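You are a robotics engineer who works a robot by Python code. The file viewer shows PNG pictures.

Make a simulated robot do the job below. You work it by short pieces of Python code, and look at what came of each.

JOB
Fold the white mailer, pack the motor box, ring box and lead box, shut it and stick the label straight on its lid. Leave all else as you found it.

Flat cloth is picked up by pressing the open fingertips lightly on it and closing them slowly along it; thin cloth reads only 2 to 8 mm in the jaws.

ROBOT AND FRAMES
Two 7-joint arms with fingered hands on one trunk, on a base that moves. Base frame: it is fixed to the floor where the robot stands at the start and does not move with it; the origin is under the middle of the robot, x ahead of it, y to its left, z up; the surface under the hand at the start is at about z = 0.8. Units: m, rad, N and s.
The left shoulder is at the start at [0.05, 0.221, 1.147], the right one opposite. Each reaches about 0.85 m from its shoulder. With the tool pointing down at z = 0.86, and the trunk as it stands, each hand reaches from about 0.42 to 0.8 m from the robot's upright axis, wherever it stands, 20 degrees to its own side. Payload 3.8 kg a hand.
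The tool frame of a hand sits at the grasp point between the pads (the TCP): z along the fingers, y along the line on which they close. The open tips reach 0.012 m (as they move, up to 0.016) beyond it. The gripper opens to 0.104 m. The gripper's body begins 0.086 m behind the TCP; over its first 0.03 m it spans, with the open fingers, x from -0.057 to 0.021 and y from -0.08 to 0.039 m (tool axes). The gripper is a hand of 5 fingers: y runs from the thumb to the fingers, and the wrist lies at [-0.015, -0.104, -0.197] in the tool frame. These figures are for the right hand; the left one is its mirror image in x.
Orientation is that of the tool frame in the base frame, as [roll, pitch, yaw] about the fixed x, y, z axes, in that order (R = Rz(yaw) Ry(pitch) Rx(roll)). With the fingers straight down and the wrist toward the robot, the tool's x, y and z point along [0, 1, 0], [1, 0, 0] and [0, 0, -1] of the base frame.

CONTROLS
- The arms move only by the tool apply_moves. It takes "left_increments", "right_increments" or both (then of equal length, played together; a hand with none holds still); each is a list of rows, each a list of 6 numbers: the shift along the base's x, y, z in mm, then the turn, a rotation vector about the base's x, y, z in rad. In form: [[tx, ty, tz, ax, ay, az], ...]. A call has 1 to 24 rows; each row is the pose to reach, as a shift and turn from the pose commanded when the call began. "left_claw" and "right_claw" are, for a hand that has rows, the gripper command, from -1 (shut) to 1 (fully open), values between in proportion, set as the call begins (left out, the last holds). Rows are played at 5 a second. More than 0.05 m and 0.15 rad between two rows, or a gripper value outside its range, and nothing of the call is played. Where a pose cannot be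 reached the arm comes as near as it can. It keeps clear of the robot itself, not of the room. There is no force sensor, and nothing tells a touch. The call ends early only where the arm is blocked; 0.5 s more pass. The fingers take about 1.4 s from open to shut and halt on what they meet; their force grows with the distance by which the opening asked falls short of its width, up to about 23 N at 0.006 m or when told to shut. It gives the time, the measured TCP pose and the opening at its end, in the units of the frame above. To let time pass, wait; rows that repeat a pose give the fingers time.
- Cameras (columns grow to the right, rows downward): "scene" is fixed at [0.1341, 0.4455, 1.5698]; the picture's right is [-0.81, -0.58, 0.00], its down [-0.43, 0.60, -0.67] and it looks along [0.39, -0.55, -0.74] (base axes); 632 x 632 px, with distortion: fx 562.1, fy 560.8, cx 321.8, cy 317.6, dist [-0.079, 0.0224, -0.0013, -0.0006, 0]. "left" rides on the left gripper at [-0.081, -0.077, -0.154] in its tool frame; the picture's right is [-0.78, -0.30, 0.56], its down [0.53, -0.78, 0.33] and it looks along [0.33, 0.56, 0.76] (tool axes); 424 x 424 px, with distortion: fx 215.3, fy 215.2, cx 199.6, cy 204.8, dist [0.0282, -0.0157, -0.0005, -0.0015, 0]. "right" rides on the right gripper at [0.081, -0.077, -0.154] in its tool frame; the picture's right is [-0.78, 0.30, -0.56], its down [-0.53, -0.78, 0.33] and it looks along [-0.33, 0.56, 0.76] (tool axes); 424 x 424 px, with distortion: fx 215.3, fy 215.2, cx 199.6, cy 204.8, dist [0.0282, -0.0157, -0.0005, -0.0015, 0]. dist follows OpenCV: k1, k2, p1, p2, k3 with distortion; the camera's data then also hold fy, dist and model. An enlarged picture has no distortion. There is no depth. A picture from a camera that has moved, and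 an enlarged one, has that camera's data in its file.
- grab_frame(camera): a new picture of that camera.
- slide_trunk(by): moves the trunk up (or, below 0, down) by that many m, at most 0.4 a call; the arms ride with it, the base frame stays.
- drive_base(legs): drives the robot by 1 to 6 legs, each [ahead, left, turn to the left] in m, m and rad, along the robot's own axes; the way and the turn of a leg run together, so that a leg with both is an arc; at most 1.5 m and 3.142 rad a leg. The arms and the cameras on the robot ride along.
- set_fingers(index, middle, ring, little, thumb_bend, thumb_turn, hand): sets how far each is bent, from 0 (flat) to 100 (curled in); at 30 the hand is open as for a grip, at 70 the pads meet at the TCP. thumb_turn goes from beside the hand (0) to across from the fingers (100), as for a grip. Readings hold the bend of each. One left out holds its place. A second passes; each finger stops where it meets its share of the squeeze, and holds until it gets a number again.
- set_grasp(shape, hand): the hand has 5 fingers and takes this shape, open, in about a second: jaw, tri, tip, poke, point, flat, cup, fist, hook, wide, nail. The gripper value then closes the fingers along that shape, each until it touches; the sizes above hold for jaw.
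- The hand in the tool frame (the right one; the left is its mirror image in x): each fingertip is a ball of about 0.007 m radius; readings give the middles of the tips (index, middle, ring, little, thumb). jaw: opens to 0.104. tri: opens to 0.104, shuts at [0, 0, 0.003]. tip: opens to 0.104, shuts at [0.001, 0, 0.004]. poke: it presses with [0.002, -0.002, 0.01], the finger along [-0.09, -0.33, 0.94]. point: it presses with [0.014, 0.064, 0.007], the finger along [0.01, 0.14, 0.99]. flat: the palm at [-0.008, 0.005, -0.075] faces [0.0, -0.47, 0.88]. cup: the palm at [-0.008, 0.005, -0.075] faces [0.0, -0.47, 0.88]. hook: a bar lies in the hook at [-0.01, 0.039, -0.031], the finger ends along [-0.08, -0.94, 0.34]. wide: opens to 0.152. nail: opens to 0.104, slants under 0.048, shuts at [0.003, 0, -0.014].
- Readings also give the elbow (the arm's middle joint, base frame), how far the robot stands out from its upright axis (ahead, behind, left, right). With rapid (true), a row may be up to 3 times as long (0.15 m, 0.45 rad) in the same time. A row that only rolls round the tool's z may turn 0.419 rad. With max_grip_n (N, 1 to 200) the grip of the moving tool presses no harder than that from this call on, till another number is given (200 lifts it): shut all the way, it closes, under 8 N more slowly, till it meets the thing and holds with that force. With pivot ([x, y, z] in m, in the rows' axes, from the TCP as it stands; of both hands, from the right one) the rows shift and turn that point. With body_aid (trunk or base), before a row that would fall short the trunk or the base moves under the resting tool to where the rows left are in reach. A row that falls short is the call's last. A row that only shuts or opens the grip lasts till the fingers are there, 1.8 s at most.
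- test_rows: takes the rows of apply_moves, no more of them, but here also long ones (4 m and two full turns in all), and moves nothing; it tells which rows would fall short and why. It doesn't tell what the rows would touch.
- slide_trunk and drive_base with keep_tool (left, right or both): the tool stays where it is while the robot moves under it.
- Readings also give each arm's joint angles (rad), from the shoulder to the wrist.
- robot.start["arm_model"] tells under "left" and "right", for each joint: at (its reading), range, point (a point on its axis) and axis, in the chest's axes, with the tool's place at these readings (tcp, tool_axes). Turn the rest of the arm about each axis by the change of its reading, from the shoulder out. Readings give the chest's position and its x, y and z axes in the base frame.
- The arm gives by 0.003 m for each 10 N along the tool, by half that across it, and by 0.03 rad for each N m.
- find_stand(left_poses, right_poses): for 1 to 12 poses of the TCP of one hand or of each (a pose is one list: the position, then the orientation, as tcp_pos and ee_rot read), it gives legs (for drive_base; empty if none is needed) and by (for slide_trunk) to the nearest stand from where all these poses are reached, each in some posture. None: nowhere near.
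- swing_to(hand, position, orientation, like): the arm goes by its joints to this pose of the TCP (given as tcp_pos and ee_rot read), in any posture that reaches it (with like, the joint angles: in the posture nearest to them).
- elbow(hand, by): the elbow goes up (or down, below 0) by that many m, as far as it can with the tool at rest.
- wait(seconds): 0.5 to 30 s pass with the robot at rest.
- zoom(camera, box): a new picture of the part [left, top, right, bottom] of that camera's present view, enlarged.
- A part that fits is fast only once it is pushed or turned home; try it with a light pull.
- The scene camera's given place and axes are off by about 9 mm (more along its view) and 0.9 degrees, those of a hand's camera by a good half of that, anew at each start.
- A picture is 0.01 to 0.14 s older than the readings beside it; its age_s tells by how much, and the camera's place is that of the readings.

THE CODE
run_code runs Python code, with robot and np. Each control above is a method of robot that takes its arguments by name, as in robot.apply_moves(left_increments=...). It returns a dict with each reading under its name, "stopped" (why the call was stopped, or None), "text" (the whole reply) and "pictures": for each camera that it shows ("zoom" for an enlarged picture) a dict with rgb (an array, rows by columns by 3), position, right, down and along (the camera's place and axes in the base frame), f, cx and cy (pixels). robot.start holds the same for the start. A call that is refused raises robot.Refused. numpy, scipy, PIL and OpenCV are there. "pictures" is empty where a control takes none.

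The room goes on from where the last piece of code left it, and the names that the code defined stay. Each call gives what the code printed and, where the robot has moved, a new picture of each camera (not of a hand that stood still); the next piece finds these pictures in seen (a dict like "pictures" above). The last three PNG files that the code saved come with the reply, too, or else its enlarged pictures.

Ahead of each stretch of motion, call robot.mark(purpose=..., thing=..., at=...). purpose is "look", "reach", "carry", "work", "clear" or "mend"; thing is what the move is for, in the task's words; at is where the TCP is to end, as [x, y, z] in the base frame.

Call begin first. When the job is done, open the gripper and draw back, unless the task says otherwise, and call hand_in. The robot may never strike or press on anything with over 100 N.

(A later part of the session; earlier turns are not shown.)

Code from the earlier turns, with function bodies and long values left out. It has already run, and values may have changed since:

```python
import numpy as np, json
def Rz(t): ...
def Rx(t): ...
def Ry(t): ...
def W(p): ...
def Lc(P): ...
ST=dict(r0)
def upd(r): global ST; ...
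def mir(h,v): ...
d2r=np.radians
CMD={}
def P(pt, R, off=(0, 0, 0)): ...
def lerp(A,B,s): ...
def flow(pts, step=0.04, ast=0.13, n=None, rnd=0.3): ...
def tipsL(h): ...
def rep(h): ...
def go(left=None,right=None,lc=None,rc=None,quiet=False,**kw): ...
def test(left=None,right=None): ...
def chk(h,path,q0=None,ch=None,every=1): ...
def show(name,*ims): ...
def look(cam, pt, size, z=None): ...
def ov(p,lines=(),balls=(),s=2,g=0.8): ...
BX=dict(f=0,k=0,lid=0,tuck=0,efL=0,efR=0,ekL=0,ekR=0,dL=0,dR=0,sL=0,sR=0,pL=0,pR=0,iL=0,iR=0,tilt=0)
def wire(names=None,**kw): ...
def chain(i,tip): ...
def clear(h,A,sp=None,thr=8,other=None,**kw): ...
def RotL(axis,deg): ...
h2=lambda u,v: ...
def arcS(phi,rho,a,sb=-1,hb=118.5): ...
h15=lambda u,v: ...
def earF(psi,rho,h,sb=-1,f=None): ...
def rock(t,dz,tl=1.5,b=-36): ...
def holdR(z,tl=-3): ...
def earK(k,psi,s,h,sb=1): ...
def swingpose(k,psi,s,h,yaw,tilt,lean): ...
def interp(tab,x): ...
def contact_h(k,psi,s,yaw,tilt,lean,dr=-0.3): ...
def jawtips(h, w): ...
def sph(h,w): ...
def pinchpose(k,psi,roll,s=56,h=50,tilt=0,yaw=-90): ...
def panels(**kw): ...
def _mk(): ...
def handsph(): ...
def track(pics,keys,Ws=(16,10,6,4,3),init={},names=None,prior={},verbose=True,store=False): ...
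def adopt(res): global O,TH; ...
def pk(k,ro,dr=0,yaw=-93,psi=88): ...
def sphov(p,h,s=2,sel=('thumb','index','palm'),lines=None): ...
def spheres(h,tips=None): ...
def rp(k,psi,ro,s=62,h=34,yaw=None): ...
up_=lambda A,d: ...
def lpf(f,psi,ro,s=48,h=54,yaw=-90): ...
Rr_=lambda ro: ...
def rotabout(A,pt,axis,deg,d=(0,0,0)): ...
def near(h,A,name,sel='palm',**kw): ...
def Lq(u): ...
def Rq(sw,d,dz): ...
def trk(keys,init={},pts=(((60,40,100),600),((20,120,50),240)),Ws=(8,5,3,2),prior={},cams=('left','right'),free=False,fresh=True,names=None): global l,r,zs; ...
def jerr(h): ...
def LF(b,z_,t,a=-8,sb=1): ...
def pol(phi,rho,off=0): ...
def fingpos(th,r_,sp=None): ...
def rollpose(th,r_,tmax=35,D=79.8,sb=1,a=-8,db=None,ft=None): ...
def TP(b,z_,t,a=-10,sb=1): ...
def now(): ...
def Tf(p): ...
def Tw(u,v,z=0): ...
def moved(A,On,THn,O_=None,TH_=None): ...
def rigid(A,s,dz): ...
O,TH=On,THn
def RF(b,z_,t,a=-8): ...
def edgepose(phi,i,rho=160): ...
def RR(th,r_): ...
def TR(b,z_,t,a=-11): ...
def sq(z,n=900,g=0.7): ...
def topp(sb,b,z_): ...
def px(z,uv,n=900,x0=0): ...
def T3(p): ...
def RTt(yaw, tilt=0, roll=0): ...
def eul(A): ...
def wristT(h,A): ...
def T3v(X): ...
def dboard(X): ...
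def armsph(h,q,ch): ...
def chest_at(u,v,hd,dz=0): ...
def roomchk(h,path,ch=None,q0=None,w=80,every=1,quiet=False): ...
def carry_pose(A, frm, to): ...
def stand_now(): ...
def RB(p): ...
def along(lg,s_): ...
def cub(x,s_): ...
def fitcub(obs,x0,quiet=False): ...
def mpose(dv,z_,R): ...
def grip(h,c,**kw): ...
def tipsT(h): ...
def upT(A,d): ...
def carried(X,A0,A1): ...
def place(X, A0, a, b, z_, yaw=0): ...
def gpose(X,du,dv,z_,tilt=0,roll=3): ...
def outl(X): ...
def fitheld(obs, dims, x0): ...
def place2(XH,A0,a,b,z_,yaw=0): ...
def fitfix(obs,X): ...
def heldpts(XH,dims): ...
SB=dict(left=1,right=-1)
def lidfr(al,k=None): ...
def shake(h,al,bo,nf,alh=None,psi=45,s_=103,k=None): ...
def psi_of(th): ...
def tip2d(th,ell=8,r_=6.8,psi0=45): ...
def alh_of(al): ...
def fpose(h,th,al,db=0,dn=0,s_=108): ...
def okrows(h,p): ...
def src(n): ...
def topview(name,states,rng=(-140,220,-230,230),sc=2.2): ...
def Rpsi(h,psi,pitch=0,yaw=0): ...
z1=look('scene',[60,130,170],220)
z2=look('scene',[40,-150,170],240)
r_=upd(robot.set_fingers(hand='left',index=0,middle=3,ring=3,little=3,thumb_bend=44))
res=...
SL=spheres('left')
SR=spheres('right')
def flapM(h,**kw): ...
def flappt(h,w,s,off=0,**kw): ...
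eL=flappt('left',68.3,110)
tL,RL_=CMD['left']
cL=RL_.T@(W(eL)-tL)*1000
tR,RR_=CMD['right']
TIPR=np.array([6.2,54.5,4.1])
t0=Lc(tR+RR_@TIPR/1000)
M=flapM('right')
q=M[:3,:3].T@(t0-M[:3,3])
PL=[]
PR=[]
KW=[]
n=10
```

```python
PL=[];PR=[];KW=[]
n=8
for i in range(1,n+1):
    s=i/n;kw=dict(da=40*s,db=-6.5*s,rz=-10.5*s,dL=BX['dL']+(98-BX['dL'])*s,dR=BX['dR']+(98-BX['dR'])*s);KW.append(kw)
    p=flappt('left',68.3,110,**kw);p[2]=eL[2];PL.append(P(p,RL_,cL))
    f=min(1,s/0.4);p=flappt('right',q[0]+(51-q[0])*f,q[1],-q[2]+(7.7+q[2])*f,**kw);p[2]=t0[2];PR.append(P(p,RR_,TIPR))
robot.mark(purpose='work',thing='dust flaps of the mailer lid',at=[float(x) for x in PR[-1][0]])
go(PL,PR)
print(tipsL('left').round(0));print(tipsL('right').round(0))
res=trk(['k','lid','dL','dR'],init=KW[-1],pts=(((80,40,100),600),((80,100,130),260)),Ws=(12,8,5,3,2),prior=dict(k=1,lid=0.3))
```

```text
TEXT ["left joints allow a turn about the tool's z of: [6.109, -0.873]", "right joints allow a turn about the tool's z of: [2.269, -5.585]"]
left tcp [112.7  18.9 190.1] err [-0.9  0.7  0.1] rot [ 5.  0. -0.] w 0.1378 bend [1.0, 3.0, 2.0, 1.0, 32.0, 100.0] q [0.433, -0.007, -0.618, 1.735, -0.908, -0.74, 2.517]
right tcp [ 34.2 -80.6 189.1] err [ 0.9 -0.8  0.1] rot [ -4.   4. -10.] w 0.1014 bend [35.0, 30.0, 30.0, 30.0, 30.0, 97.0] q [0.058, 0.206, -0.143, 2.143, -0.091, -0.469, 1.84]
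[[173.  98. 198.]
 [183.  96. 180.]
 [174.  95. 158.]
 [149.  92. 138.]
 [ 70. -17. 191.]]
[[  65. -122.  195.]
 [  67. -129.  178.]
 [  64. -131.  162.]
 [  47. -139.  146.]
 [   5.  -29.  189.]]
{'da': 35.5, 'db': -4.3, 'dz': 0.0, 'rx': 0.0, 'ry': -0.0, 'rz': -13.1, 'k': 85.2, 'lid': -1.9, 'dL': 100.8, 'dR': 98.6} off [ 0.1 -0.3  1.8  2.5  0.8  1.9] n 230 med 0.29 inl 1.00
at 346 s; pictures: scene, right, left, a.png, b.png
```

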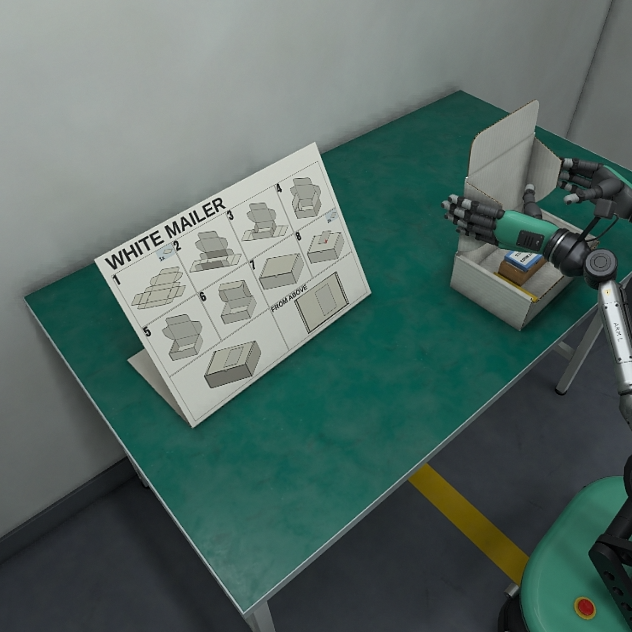

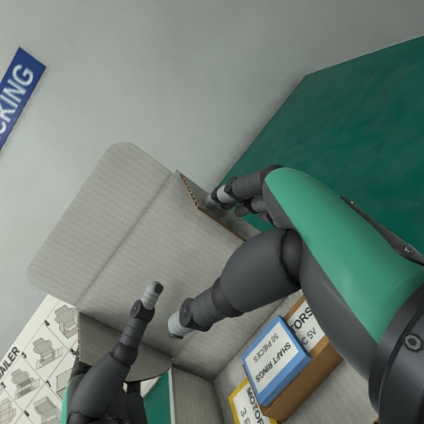

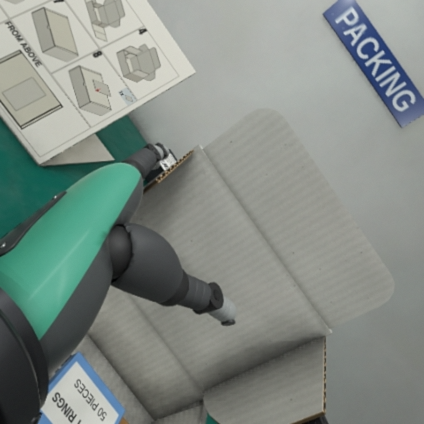

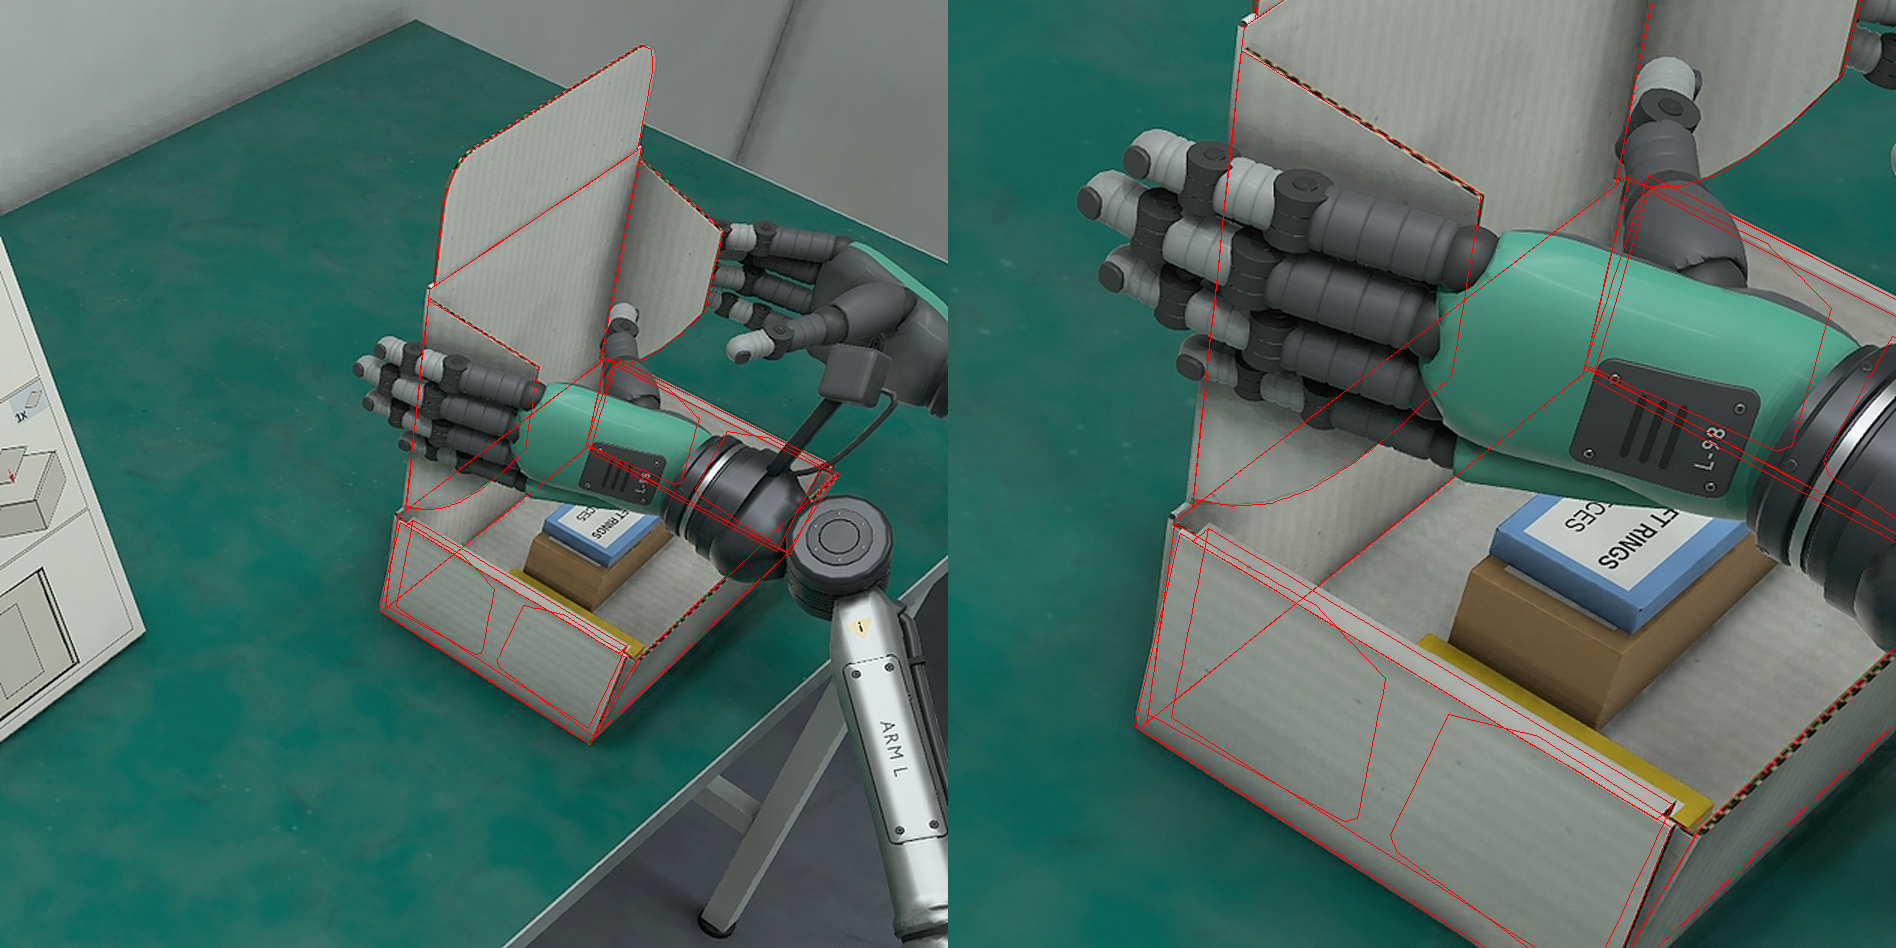

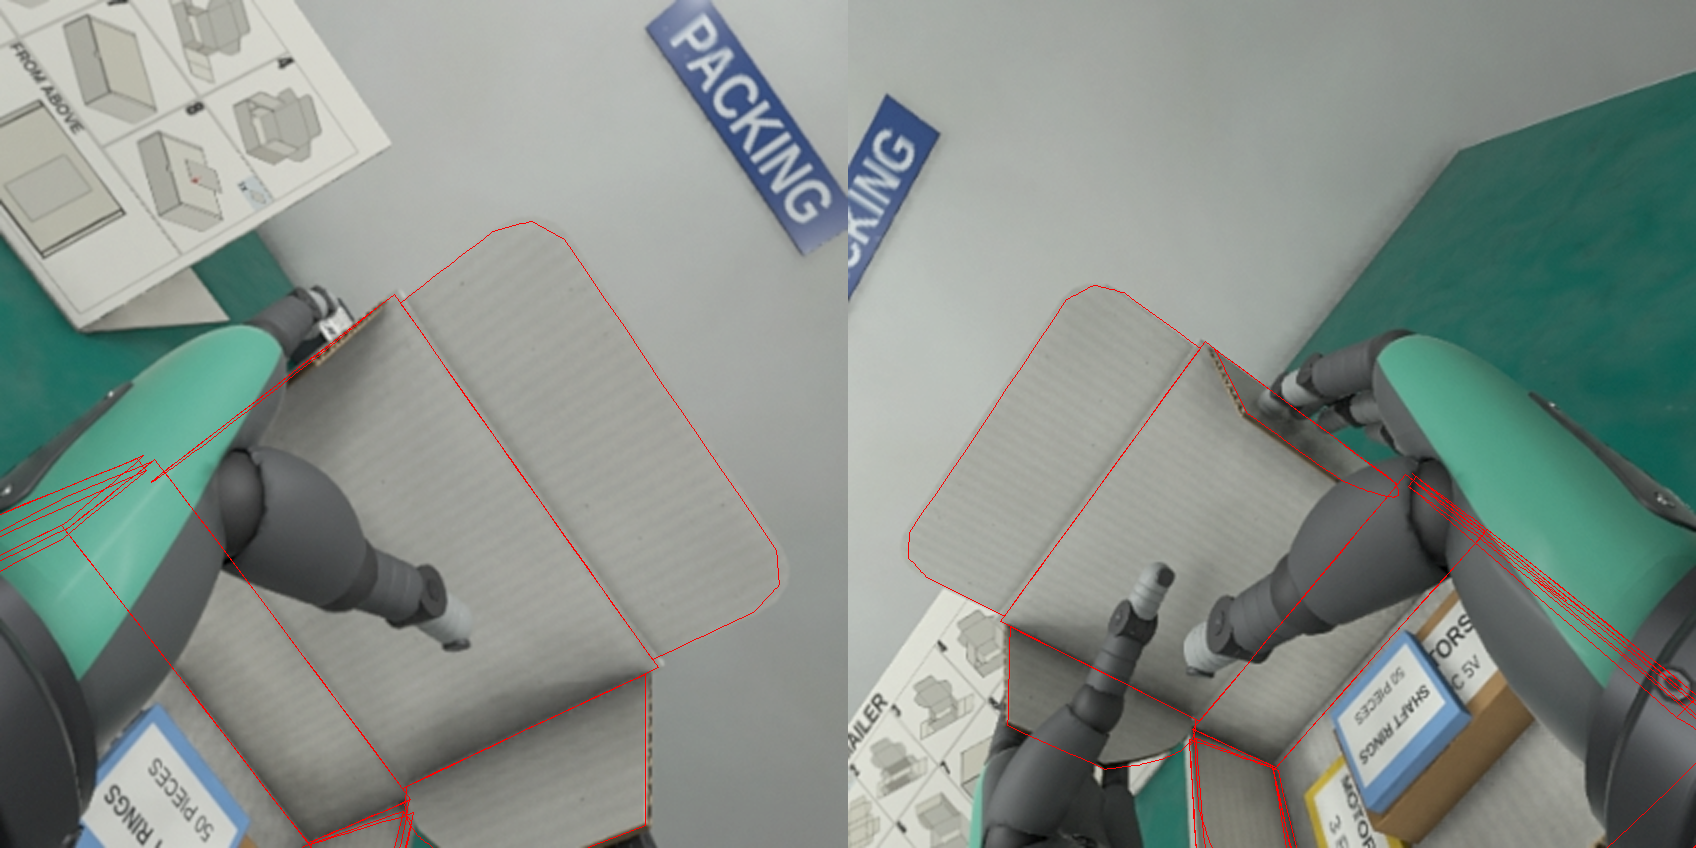

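```python
adopt(res)
SL=spheres('left');SR=spheres('right');AL1=180-BX['k']-BX['lid'];print(AL1)
tR,RR_=CMD['right'];tL,RL_=CMD['left'];IR=np.array(ST['right_fingertips'])[0]*1000;t0=Lc(tR+RR_@IR/1000)
M=flapM('right');q=M[:3,:3].T@(t0-M[:3,3]);print('right tip',t0,q)
print(tipsL('left').round(0));print(tipsL('right').round(0))
print(clear('left',CMD['left'],sp=SL,thr=10),clear('right',CMD['right'],sp=SR,thr=10))
def lidkw(al): return dict(lid=180-BX['k']-al)
def lowpose(al):
    kw=lidkw(al);f=np.clip((AL1-al)/25,0,1)
    p=flappt('right',q[0],q[1],-q[2],**kw);p[1]=t0[1];p[2]-=6*f
    e0=flappt('left',68.3,108);e=flappt('left',68.3,108,**kw);dz=e[2]-e0[2]-6*f
    dz=-44*np.tanh(-dz/44*1.15)
    da_=min(flappt('left',68.3,125,**kw)[0]-flappt('left',68.3,125)[0],e[0]-e0[0])
    return (tL+Rz(TH)@np.array([da_,0,dz])/1000,RL_),P(p,RR_,IR),kw
for al in(92,86,80,74,68,62,56,50,45):
    a,b,kw=lowpose(al);print(al,Lc(a[0]).round(0),Lc(b[0]).round(0),clear('left',a,sp=SL,thr=10,other=(b,SR),**kw),clear('right',b,sp=SR,thr=10,**kw))
LP=[lowpose(al) for al in(93,88,83,78,73,67,61,55,50,46)]
chk('left',[x[0] for x in LP],every=9);chk('right',[x[1] for x in LP],every=9);test([x[0] for x in LP],[x[1] for x in LP])
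```

```text
O [ 0.297 -0.431  0.799] TH -9.11 edge a -144.8
96.7
right tip [  55.05 -107.07  194.8 ] [ 43.29  111.836  -3.179]
[[111. 131. 198.]
 [121. 131. 180.]
 [113. 128. 158.]
 [ 88. 120. 138.]
 [ 37.  -5. 191.]]
[[  56. -108.  195.]
 [  59. -114.  178.]
 [  57. -116.  162.]
 [  42. -128.  146.]
 [ -25.  -31.  189.]]
['lid:littleT 1', 'dL:little0 -1'] ['dR:indexT -6']
92 [ 60.  40. 183.] [  6. -74. 185.] ['lid:littleT 3', 'dL:little0 1'] ['dR:indexT -6']
86 [ 47.  40. 174.] [ -6. -74. 179.] ['lid:ring2 7', 'dL:index0 1'] ['dR:indexT -6']
80 [ 35.  40. 165.] [-17. -74. 171.] ['lid:ring2 8', 'dL:index0 1'] ['dR:indexT -6']
74 [ 24.  40. 158.] [-28. -74. 163.] ['lid:index2 10', 'dL:index0 2'] ['dR:indexT -6']
68 [ 14.  40. 153.] [-37. -74. 154.] ['dL:index0 1'] ['dR:indexT -6']
62 [  5.  40. 150.] [-46. -74. 145.] ['lid:index2 10', 'dL:index0 1', 'pL:littleT 10'] ['dR:indexT -5']
56 [ -3.  40. 148.] [-54. -74. 135.] ['lid:index2 9', 'dL:index0 1', 'sL:littleT 10', 'pL:littleT 8', 'iL:littleT 10'] ['efR:little2 8', 'dR:indexT -5', 'sR:littleT 6', 'pR:littleT 5', 'iR:littleT 10']
50 [ -9.  40. 147.] [-60. -74. 125.] ['lid:index1 7', 'dL:index0 0', 'sL:littleT 8', 'pL:littleT 7', 'iL:littleT 9'] ['efR:littleT 0', 'dR:indexT -5', 'sR:littleT -3', 'pR:littleT -2', 'iR:littleT 4']
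45 [-13.  40. 147.] [-65. -74. 115.] ['lid:index1 5', 'dL:index0 -2', 'sL:littleT 8', 'pL:littleT 6', 'iL:littleT 8'] ['efR:littleT -0', 'dR:indexT -5', 'sR:littleT -4', 'pR:ring2 -0', 'iR:ringT 2']
0 [ 0.41 -0.01 -0.63  1.75 -0.94 -0.74  2.54] e0.0 elb [-408.  270.   72.] wr [-157.   80.  170.]
9 [ 0.18  0.07 -0.7   1.91 -1.13 -0.75  2.66] e0.0 elb [-475.  288.   56.] wr [-232.   80.  132.]
0 [ 0.03  0.22 -0.14  2.16 -0.08 -0.45  1.84] e0.0 elb [-507. -214.   60.] wr [-206. -139.  171.]
9 [-0.3   0.15 -0.1   2.2  -0.17 -0.18  1.83] e0.0 elb [-601. -196.   73.] wr [-278. -139.  102.]
every row is in reach
left fingertips at the last pose, as now bent (base frame): [[0.346, -0.307, 0.955], [0.357, -0.308, 0.936], [0.347, -0.31, 0.915], [0.324, -0.314, 0.895], [0.253, -0.429, 0.947]]
right fingertips at the last pose, as now bent (base frame): [[0.256, -0.532, 0.922], [0.259, -0.539, 0.905], [0.256, -0.541, 0.889], [0.239, -0.55, 0.873], [0.189, -0.443, 0.916]]
at 346 s; pictures: scene
```

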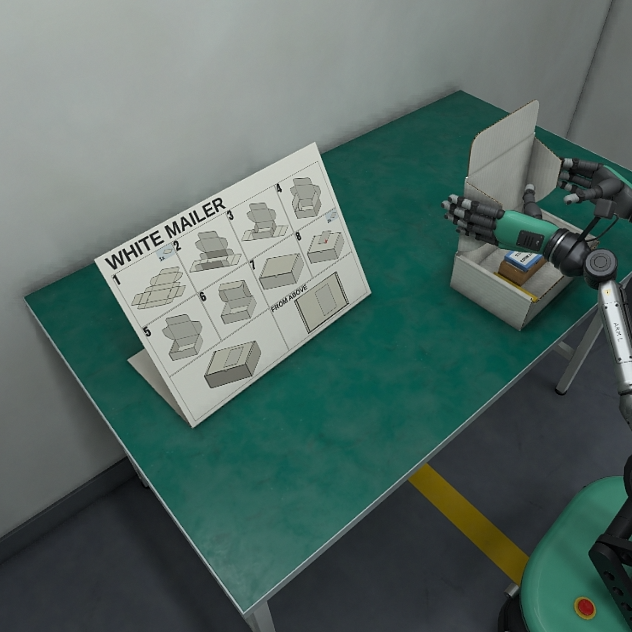

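```python
LP=[lowpose(al) for al in(93,88,83,78,73)]
robot.mark(purpose='work',thing='lid of the mailer',at=[float(x) for x in LP[-1][1][0]])
go([x[0] for x in LP],[x[1] for x in LP])
print(tipsL('left').round(0));print(tipsL('right').round(0))
res=trk(['k','lid','dL','dR'],init=dict(lid=20),pts=(((40,40,100),560),((40,100,100),260)),Ws=(16,12,8,5,3,2),prior=dict(k=1,lid=0.05))
```

```text
TEXT ["left joints allow a turn about the tool's z of: [6.109, -1.047]", "right joints allow a turn about the tool's z of: [2.443, -5.411]"]
left tcp [ 23.   41.6 157.7] err [0.7 1.9 0.6] rot [-0.  4. -0.] w 0.1331 bend [5.0, 3.0, 2.0, 0.0, 32.0, 100.0] q [0.272, 0.037, -0.663, 1.836, -1.047, -0.738, 2.613]
right tcp [-29.9 -73.8 161.3] err [-0.7  0.3 -0.2] rot [-6.  4. -6.] w 0.103 bend [31.0, 30.0, 30.0, 30.0, 30.0, 97.0] q [-0.14, 0.178, -0.124, 2.229, -0.129, -0.368, 1.824]
[[ 65. 126. 165.]
 [ 74. 132. 147.]
 [ 66. 129. 125.]
 [ 41. 123. 104.]
 [-10.  -3. 159.]]
[[  12. -112.  167.]
 [  13. -113.  151.]
 [  11. -115.  134.]
 [  -4. -127.  118.]
 [ -71.  -30.  161.]]
{'da': -2.6, 'db': -14.7, 'dz': 0.1, 'rx': 0.0, 'ry': -0.0, 'rz': -0.4, 'k': 84.5, 'lid': 15.5, 'dL': 70.1, 'dR': 102.0} off [ 3.  -1.1  6.2 -1.5  4.8  4.1] n 174 med 0.34 inl 0.98
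at 349 s; pictures: scene, right, left, a.png, b.png
```

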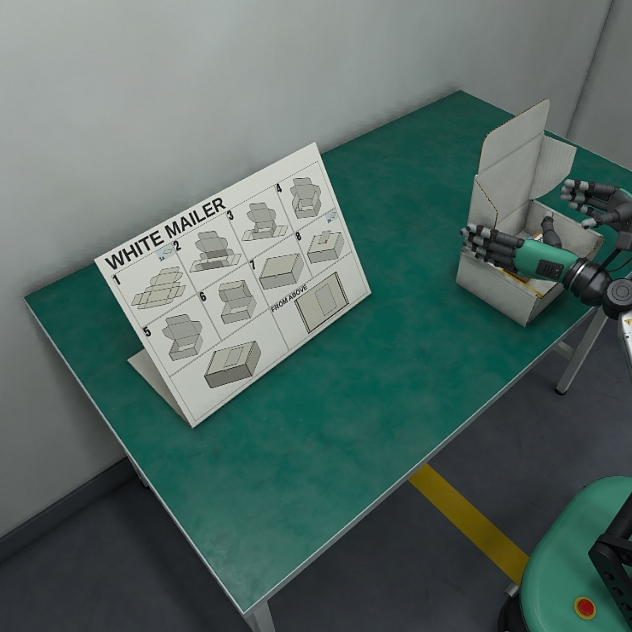

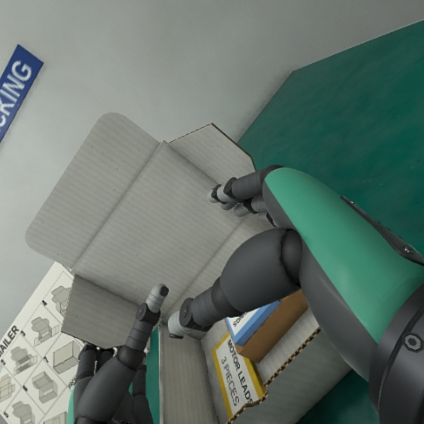

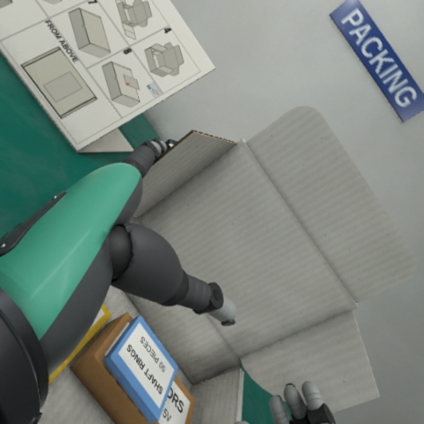

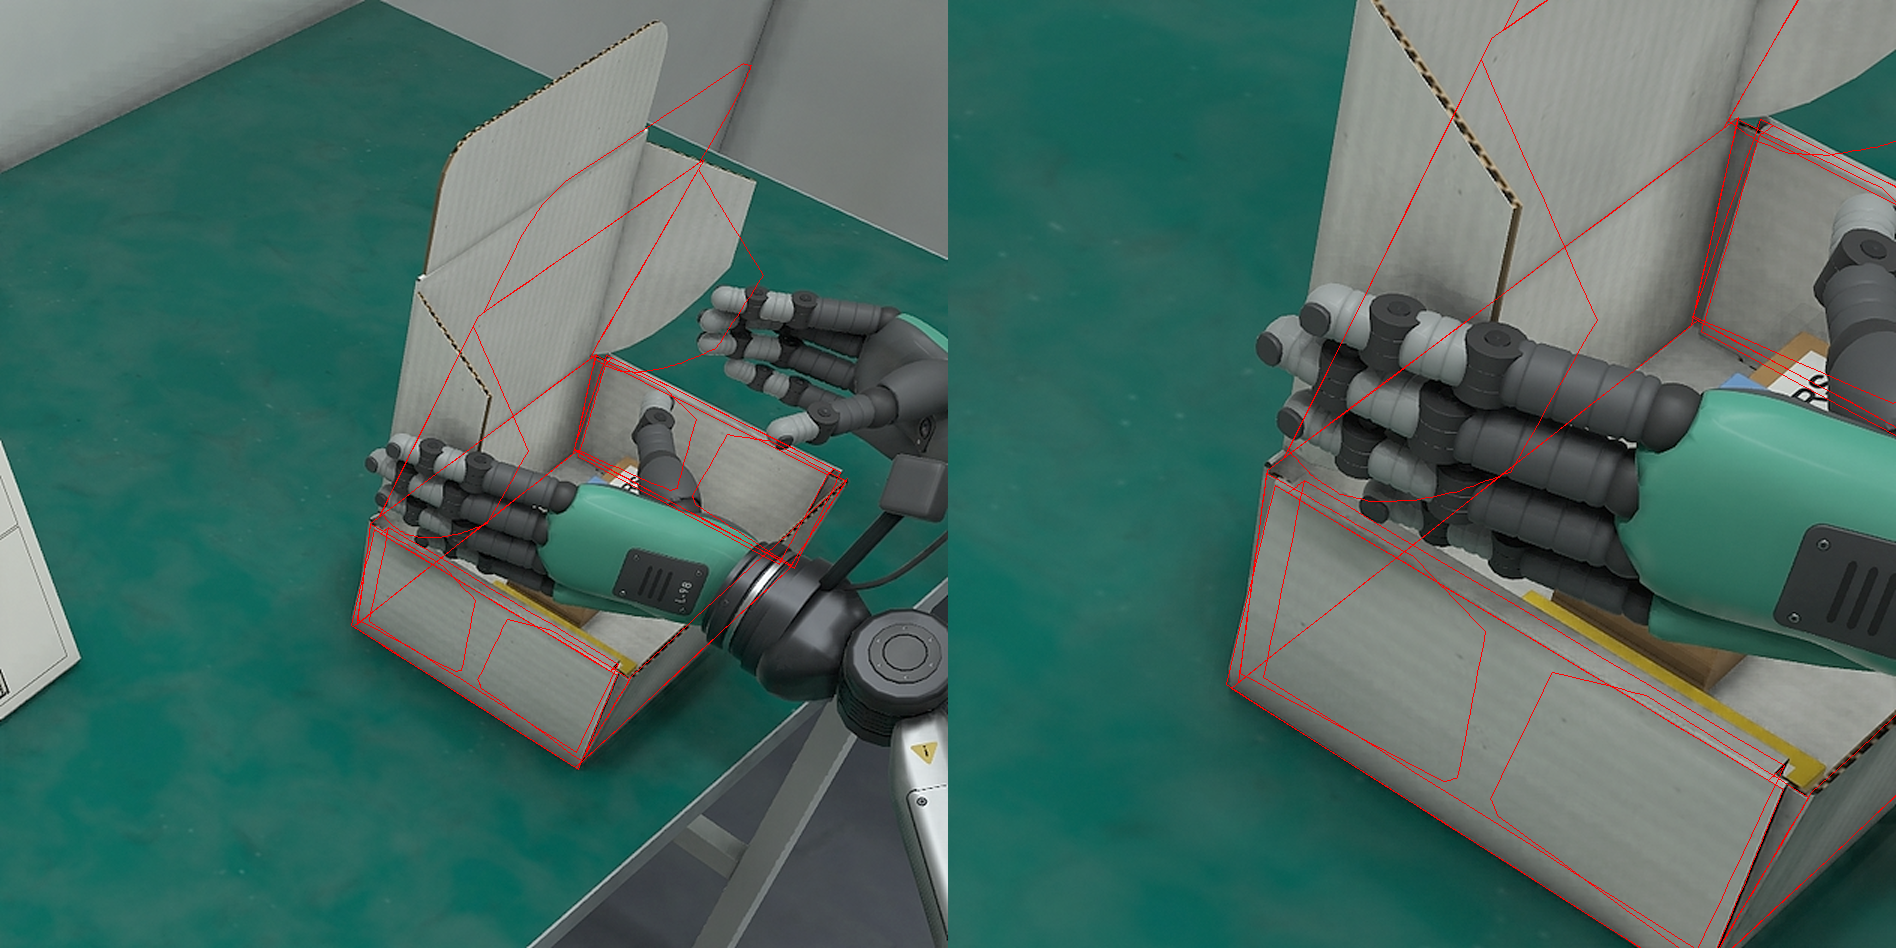

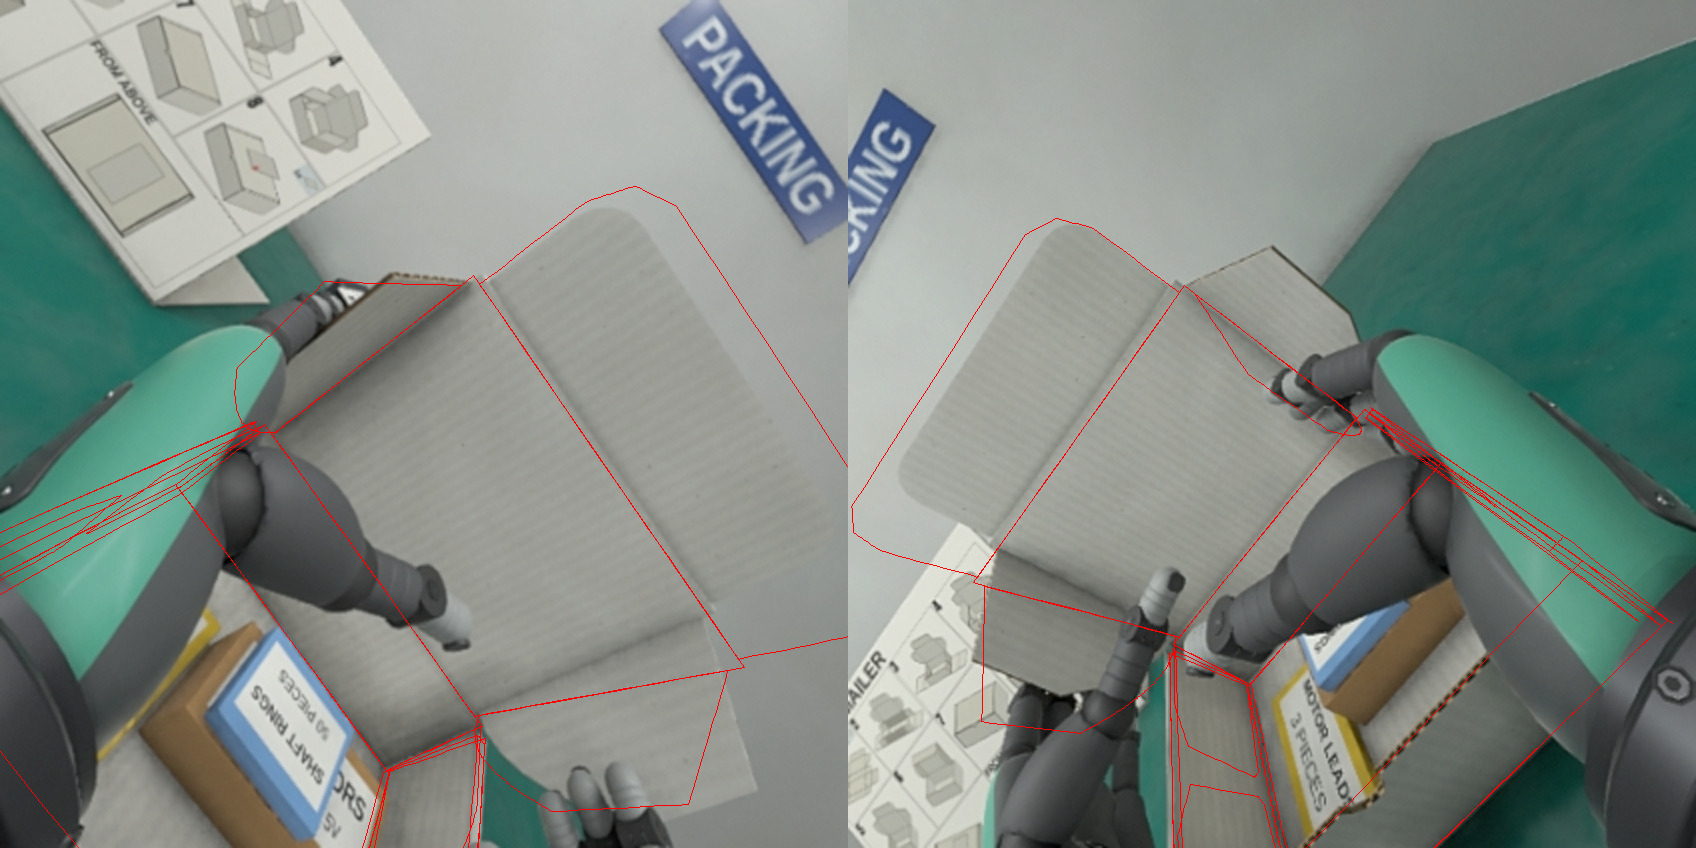

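```python
res=trk(['k','lid','dL','dR'],init=dict(da=-2.6,db=-14.7,lid=0,dL=72,dR=45),Ws=(12,8,5,3,2),prior=dict(k=1,lid=0.05),fresh=False)
```

```text
{'da': -2.3, 'db': -15.5, 'dz': 0.0, 'rx': 0.0, 'ry': -0.0, 'rz': -0.5, 'k': 84.5, 'lid': 1.4, 'dL': 72.2, 'dR': 50.7} off [ 1.4 -2.  -0.4  0.6  1.4  0.9] n 271 med 0.27 inl 1.00
at 349 s; pictures: a.png, b.png
```

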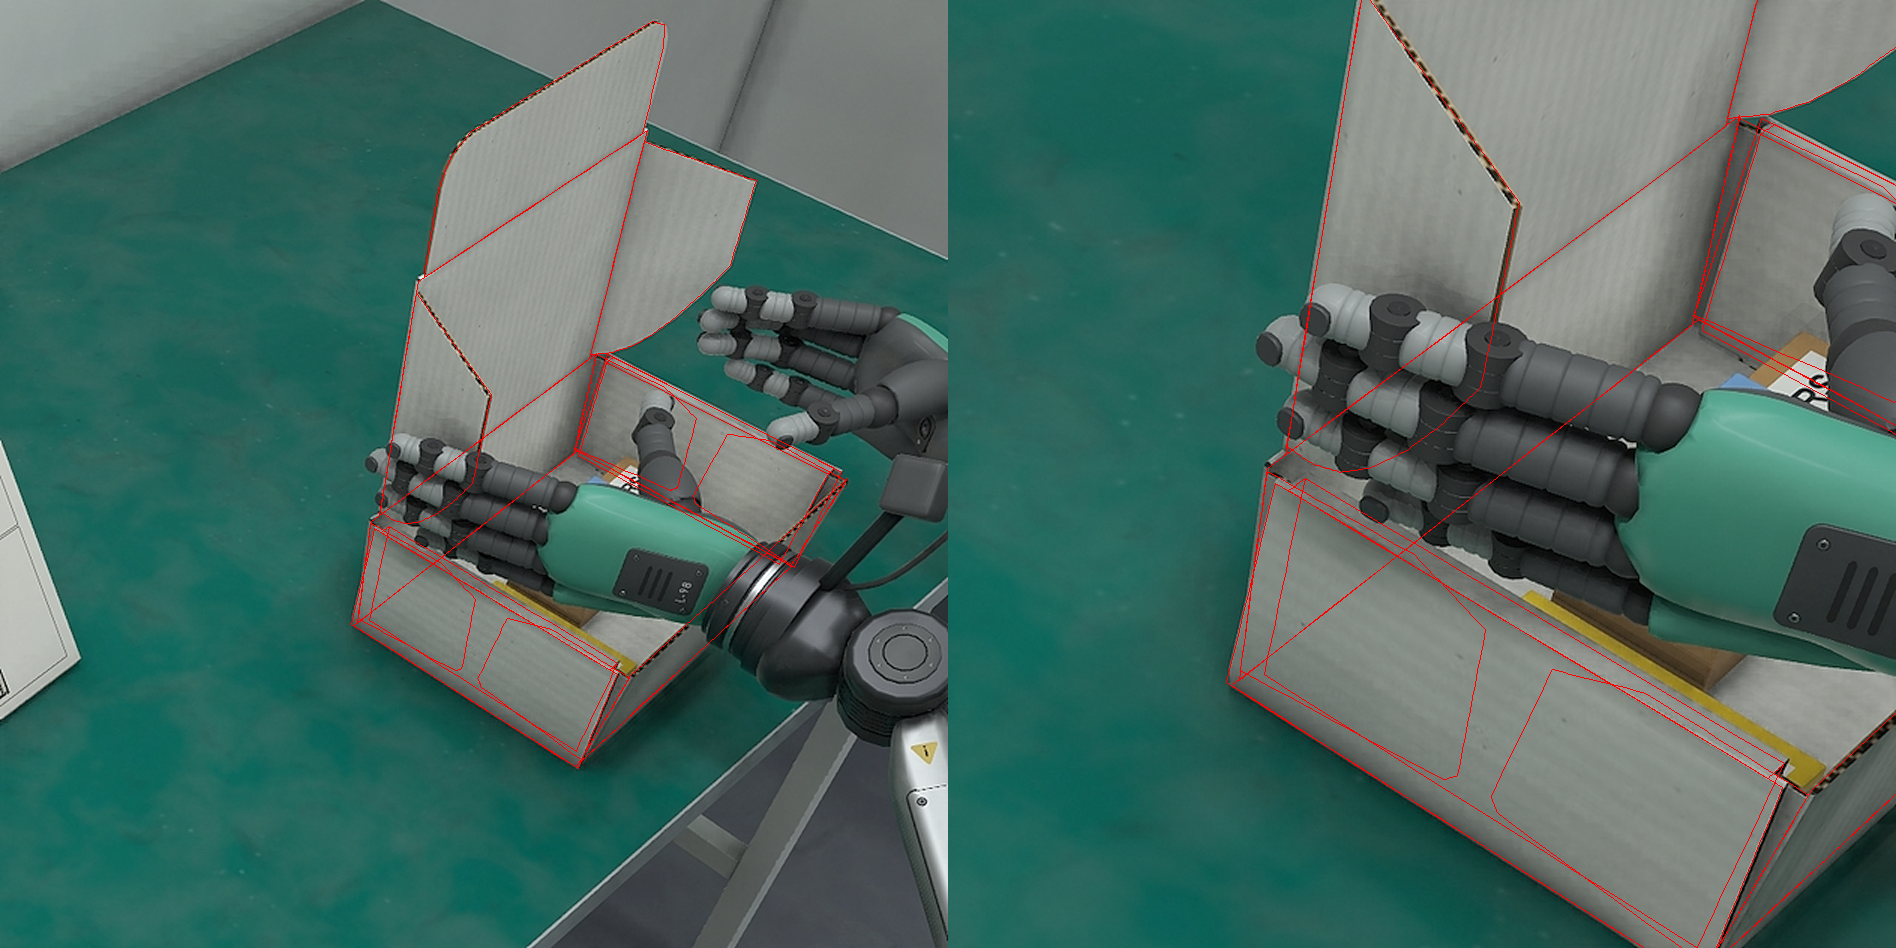

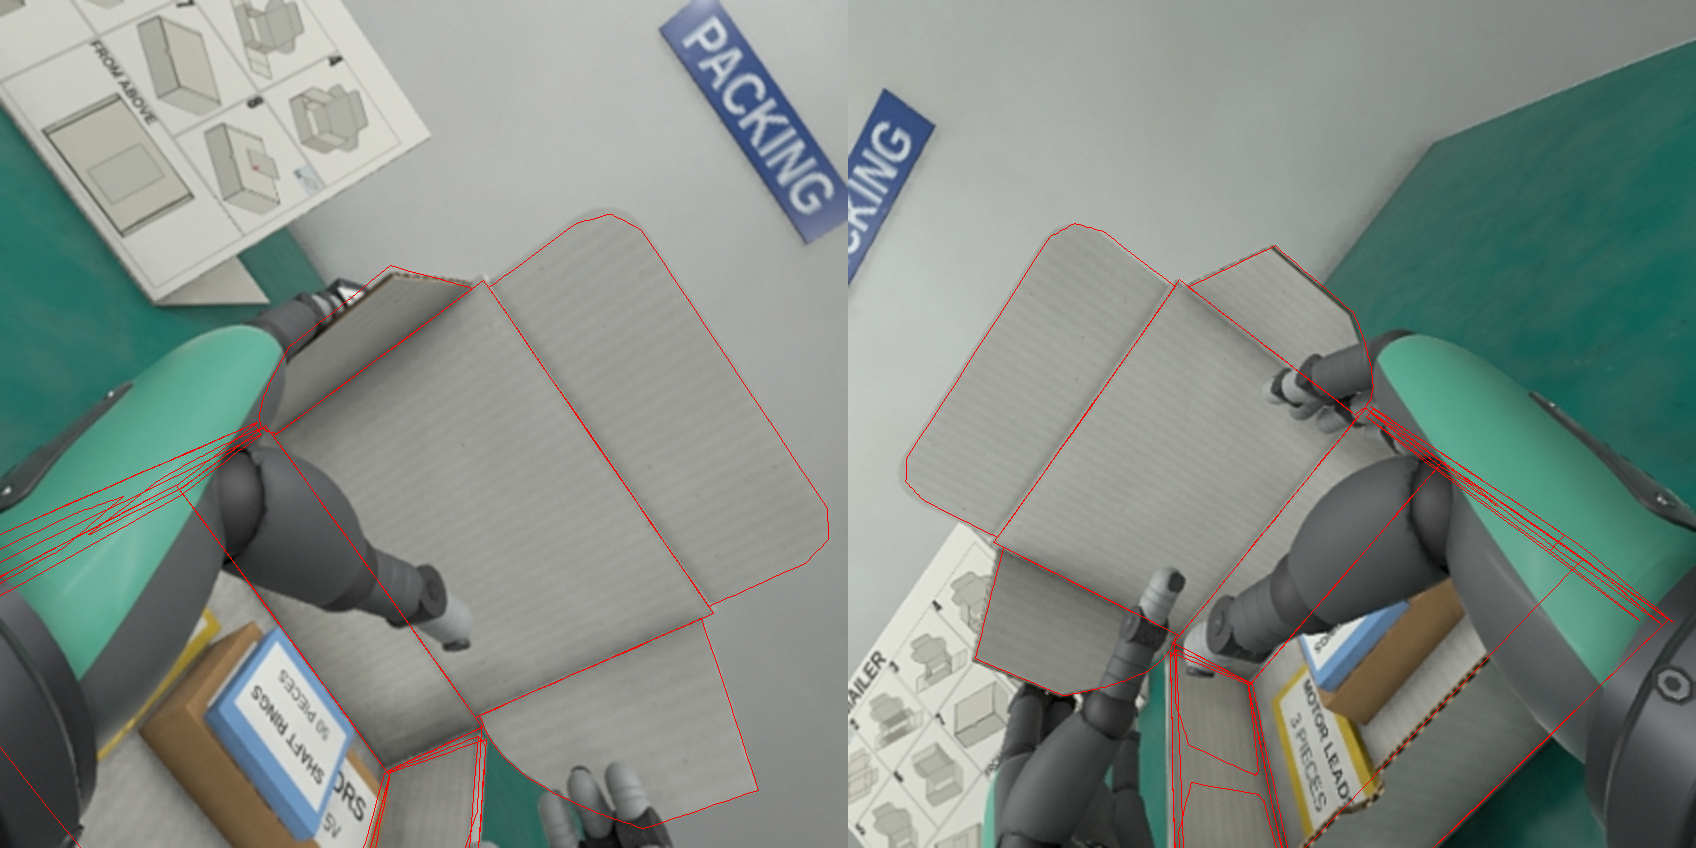

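```python
adopt(res);AL1=180-BX['k']-BX['lid'];print(AL1)
FLAT=np.array([[6.5,100,-28.7],[-10.8,102.9,-16.2],[-32.5,95.4,-20.6],[-52.7,74.6,-34.5],[9,-47,5.2]])
FLR=FLAT.copy();FLR[4]=[6,-20,3.5]
SL=spheres('left',mir('left',FLAT));SRf=spheres('right',mir('right',FLR));SR=spheres('right')
for i in range(4): print(np.array(chain(i,FLAT[i])).round(0).tolist())
c=chain(1,FLAT[1]);PIN=c[3]+(c[1]-c[3])/np.linalg.norm(c[1]-c[3])*26;print(PIN)
def clampR(h,psi,pitch,roll):
    sb=SB[h];R=Rz(-TH)@Rpsi(h,psi);return Rz(TH)@Ry(d2r(pitch))@Rx(d2r(sb*roll))@R
def clamp(h,al,bo,pitch,psi=47,roll=5,s_=110,w=0,dz=0,kw={}):
    H,d,n=lidfr(al,kw.get('k'));p=H+s_*d+w*n+np.array([0,SB[h]*(111.85+8.2+bo),dz])
    return P(p,clampR(h,psi,pitch,roll),mir(h,PIN[None])[0])
for h,s in(('left',SL),('right',SRf)):
    A=clamp(h,AL1,0,25);nm,C,r=s;X=Lc(C/1000@A[1].T+A[0])
    M=panels(dL=90,dR=90)['d'+h[0].upper()][0];Q=(X-M[:3,3])@M[:3,:3]
    if h=='left':
        for n_,q_,rr in zip(nm,Q,r):
            if n_[:3] in('ind','mid','rin','lit') and -25<q_[0]<80: print(n_,'w %.0f s %.0f gap %.1f'%(q_[0],abs(q_[1]),-q_[2]-rr-1.45))
    chk(h,flow([CMD[h],A],n=4),every=3)
```

```text
O [ 0.292 -0.446  0.799] TH -9.61 edge a -143.3
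94.1
[[12.0, 30.0, -75.0], [9.0, 65.0, -52.0], [8.0, 85.0, -39.0], [6.0, 100.0, -29.0]]
[[-7.0, 32.0, -79.0], [-9.0, 66.0, -49.0], [-10.0, 86.0, -31.0], [-11.0, 103.0, -16.0]]
[[-26.0, 27.0, -81.0], [-29.0, 59.0, -53.0], [-31.0, 79.0, -35.0], [-32.0, 95.0, -21.0]]
[[-44.0, 20.0, -83.0], [-48.0, 47.0, -59.0], [-51.0, 62.0, -45.0], [-53.0, 75.0, -34.0]]
[ -9.758  83.453 -33.425]
index0 w 55 s 154 gap -9.7
index0 w 46 s 150 gap -7.7
index0 w 37 s 145 gap -5.7
index0 w 27 s 141 gap -3.6
index1 w 18 s 137 gap -1.6
index1 w 12 s 135 gap -0.4
index1 w 7 s 132 gap 0.9
index1 w 1 s 130 gap 2.1
index2 w -4 s 128 gap 3.3
index2 w -8 s 126 gap 4.2
index2 w -12 s 124 gap 5.1
index2 w -16 s 122 gap 6.1
indexT w -20 s 120 gap 7.0
middle0 w 63 s 137 gap -3.8
middle0 w 53 s 133 gap -3.2
middle0 w 43 s 128 gap -2.6
middle0 w 32 s 124 gap -2.1
middle1 w 22 s 119 gap -1.5
middle1 w 16 s 117 gap -1.1
middle1 w 9 s 114 gap -0.7
middle1 w 3 s 111 gap -0.3
middle2 w -3 s 109 gap 0.1
middle2 w -8 s 107 gap 0.4
middle2 w -13 s 104 gap 0.7
middle2 w -19 s 102 gap 1.0
middleT w -24 s 100 gap 1.4
ring0 w 75 s 121 gap -4.1
ring0 w 65 s 116 gap -3.5
ring0 w 55 s 112 gap -2.9
ring0 w 46 s 107 gap -2.3
ring1 w 36 s 103 gap -1.7
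ring1 w 30 s 100 gap -1.2
ring1 w 24 s 97 gap -0.8
ring1 w 18 s 95 gap -0.4
ring2 w 12 s 92 gap 0.0
ring2 w 7 s 90 gap 0.3
ring2 w 2 s 87 gap 0.7
ring2 w -3 s 85 gap 1.0
ringT w -8 s 82 gap 1.4
little0 w 79 s 102 gap -5.2
little0 w 71 s 98 gap -4.7
little0 w 63 s 94 gap -4.1
little1 w 55 s 90 gap -3.6
little1 w 51 s 87 gap -3.2
little1 w 46 s 85 gap -2.8
little1 w 41 s 82 gap -2.4
little2 w 37 s 80 gap -2.1
little2 w 33 s 78 gap -1.8
little2 w 29 s 76 gap -1.5
little2 w 26 s 74 gap -1.2
littleT w 22 s 72 gap -0.9
0 [ 0.36  0.05 -0.67  1.88 -0.76 -0.84  2.4 ] e0.0 elb [-422.  298.   66.] wr [-185.   99.  179.]
3 [ 0.65  0.   -0.58  1.85 -0.16 -1.23  2.  ] e0.0 elb [-344.  287.  104.] wr [-135.  112.  288.]
0 [-0.    0.24 -0.15  2.23 -0.03 -0.59  1.81] e0.0 elb [-511. -209.   61.] wr [-217. -123.  182.]
3 [ 0.48  0.25 -0.21  2.06  0.19 -1.2   1.75] e0.0 elb [-378. -209.   88.] wr [-135. -112.  288.]
at 349 s; pictures: none, as the robot has not moved
```

```python
FLR=FLAT.copy();FLR[0]=[6.5,98,-24];FLR[4]=[6,-8,3];SRf=spheres('right',mir('right',FLR))
print(clear('right',CMD['right'],sp=SRf,thr=25,other=(CMD['left'],SL)))
print(Lc(FLR/1000@CMD['right'][1].T+CMD['right'][0]).round(0))
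def clampH(h,al,bo,pitch,**kw):
    g=dict(psi=43,roll=8 if h=='left' else 5,s_=103);g.update(kw);return clamp(h,al,bo,pitch,**g)
pre={h:clampH(h,AL1,54,25,w=-12) for h in SB}
mid={h:clampH(h,AL1,22,25,w=-4) for h in SB}
fin={h:clampH(h,AL1,-5,25) for h in SB}
wl=lerp(CMD['left'],pre['left'],0.25);wl=(wl[0]+Rz(TH)@np.array([-8,18,0])/1000,wl[1])
wr1=lerp(CMD['right'],pre['right'],0.25);wr1=(W(Lc(CMD['right'][0])+[-22,-28,12]),wr1[1])
wr2=lerp(CMD['right'],pre['right'],0.55);wr2=(W([Lc(CMD['right'][0])[0]-5,Lc(pre['right'][0])[1]-8,Lc(wr2[0])[2]]),wr2[1])
QL=flow([CMD['left'],wl,pre['left']],n=8);QR=flow([CMD['right'],wr1,wr2,pre['right']],n=8)
for a,b in zip(QL,QR): print(Lc(a[0]).round(0),Lc(b[0]).round(0),clear('left',a,sp=SL,thr=8,other=(b,SRf),dL=50),clear('right',b,sp=SRf,thr=8))
print(okrows('left',QL),okrows('right',QR))
for nm_,X,th in(('mid',mid,76),('fin',fin,98)): print(nm_,clear('left',X['left'],sp=SL,thr=8,other=(X['right'],SRf),dL=th,dR=th),clear('right',X['right'],sp=SRf,thr=8,dL=th,dR=th))
for al,pt in((80,11),(68,0),(55,0),(45,0),(38,0),(33,0)):
    a=clampH('left',al,-3,pt);b=clampH('right',al,-3,pt);kw=dict(dL=98,dR=98,lid=180-BX['k']-al)
    print(al,clear('left',a,sp=SL,thr=8,other=(b,SRf),**kw),clear('right',b,sp=SRf,thr=8,**kw))
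test(QL+[fin['left'],clampH('left',68,-3,0),clampH('left',38,-3,0)],QR+[fin['right'],clampH('right',68,-3,0),clampH('right',38,-3,0)])
```

```text
['dR:middleT 1', 'sR:littleT 25', 'pR:littleT 24']
[[  26. -145.  168.]
 [  35. -143.  151.]
 [  27. -141.  129.]
 [   2. -136.  109.]
 [ -30.  -51.  167.]]
[ 26.  69. 161.] [-40. -76. 169.] ['dL:middle1 -9'] []
[ 32.  80. 167.] [-44. -89. 175.] ['dL:middle1 -0'] []
[ 37.  83. 171.] [-35. -95. 179.] ['dL:middle1 1'] []
[ 44.  85. 175.] [-13. -96. 183.] ['dL:index0 -1'] []
[ 52.  86. 179.] [ 10. -95. 187.] ['dL:index0 -2'] []
[ 60.  87. 184.] [ 32. -93. 190.] ['dL:index0 -3'] []
[ 67.  88. 188.] [ 54. -91. 193.] ['dL:middle0 2'] ['dR:index0 6']
[ 75.  90. 192.] [ 77. -90. 196.] ['dL:middle0 2'] ['dR:palm 3']
True True
mid ['dL:palm -4'] ['dR:palm -4']
fin ['lid:middle1 -4', 'dL:index0 -8', 'HAND thumbT-thumb2 1'] ['lid:index1 -6', 'dR:index0 -9']
80 ['lid:middle1 -2', 'dL:index0 -7', 'HAND thumbT-thumb2 5'] ['lid:index1 -4', 'dR:index0 -7']
68 ['lid:middle1 -2', 'dL:index0 -7', 'HAND thumbT-thumb2 5'] ['lid:index1 -4', 'dR:index0 -7']
55 ['lid:index1 -3', 'dL:index0 -8', 'HAND thumbT-thumb2 5'] ['lid:index1 -5', 'dR:index0 -8']
45 ['lid:index1 -4', 'dL:index0 -8', 'HAND thumbT-thumb2 5'] ['lid:index1 -6', 'dR:index0 -9']
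38 ['lid:index1 -6', 'tuck:index0 3', 'dL:index0 -9', 'HAND thumbT-thumb2 5'] ['lid:index1 -7', 'tuck:index0 3', 'dR:index0 -9']
33 ['f:palm 7', 'lid:index0 -7', 'tuck:index0 -1', 'efL:little1 7', 'dL:index0 -9', 'sL:littleT 5', 'pL:littleT 3', 'iL:littleT 5', 'HAND thumbT-thumb2 5'] ['f:palm 7', 'lid:index1 -7', 'tuck:index0 -1', 'efR:little1 8', 'dR:index0 -9', 'sR:littleT 6', 'pR:littleT 3', 'iR:littleT 5']
every row is in reach
left fingertips at the last pose, as now bent (base frame): [[0.332, -0.329, 0.961], [0.343, -0.333, 0.941], [0.334, -0.331, 0.92], [0.311, -0.331, 0.899], [0.228, -0.444, 0.935]]
right fingertips at the last pose, as now bent (base frame): [[0.293, -0.518, 0.952], [0.295, -0.521, 0.935], [0.291, -0.524, 0.92], [0.274, -0.534, 0.905], [0.228, -0.421, 0.939]]
at 349 s; pictures: scene
```

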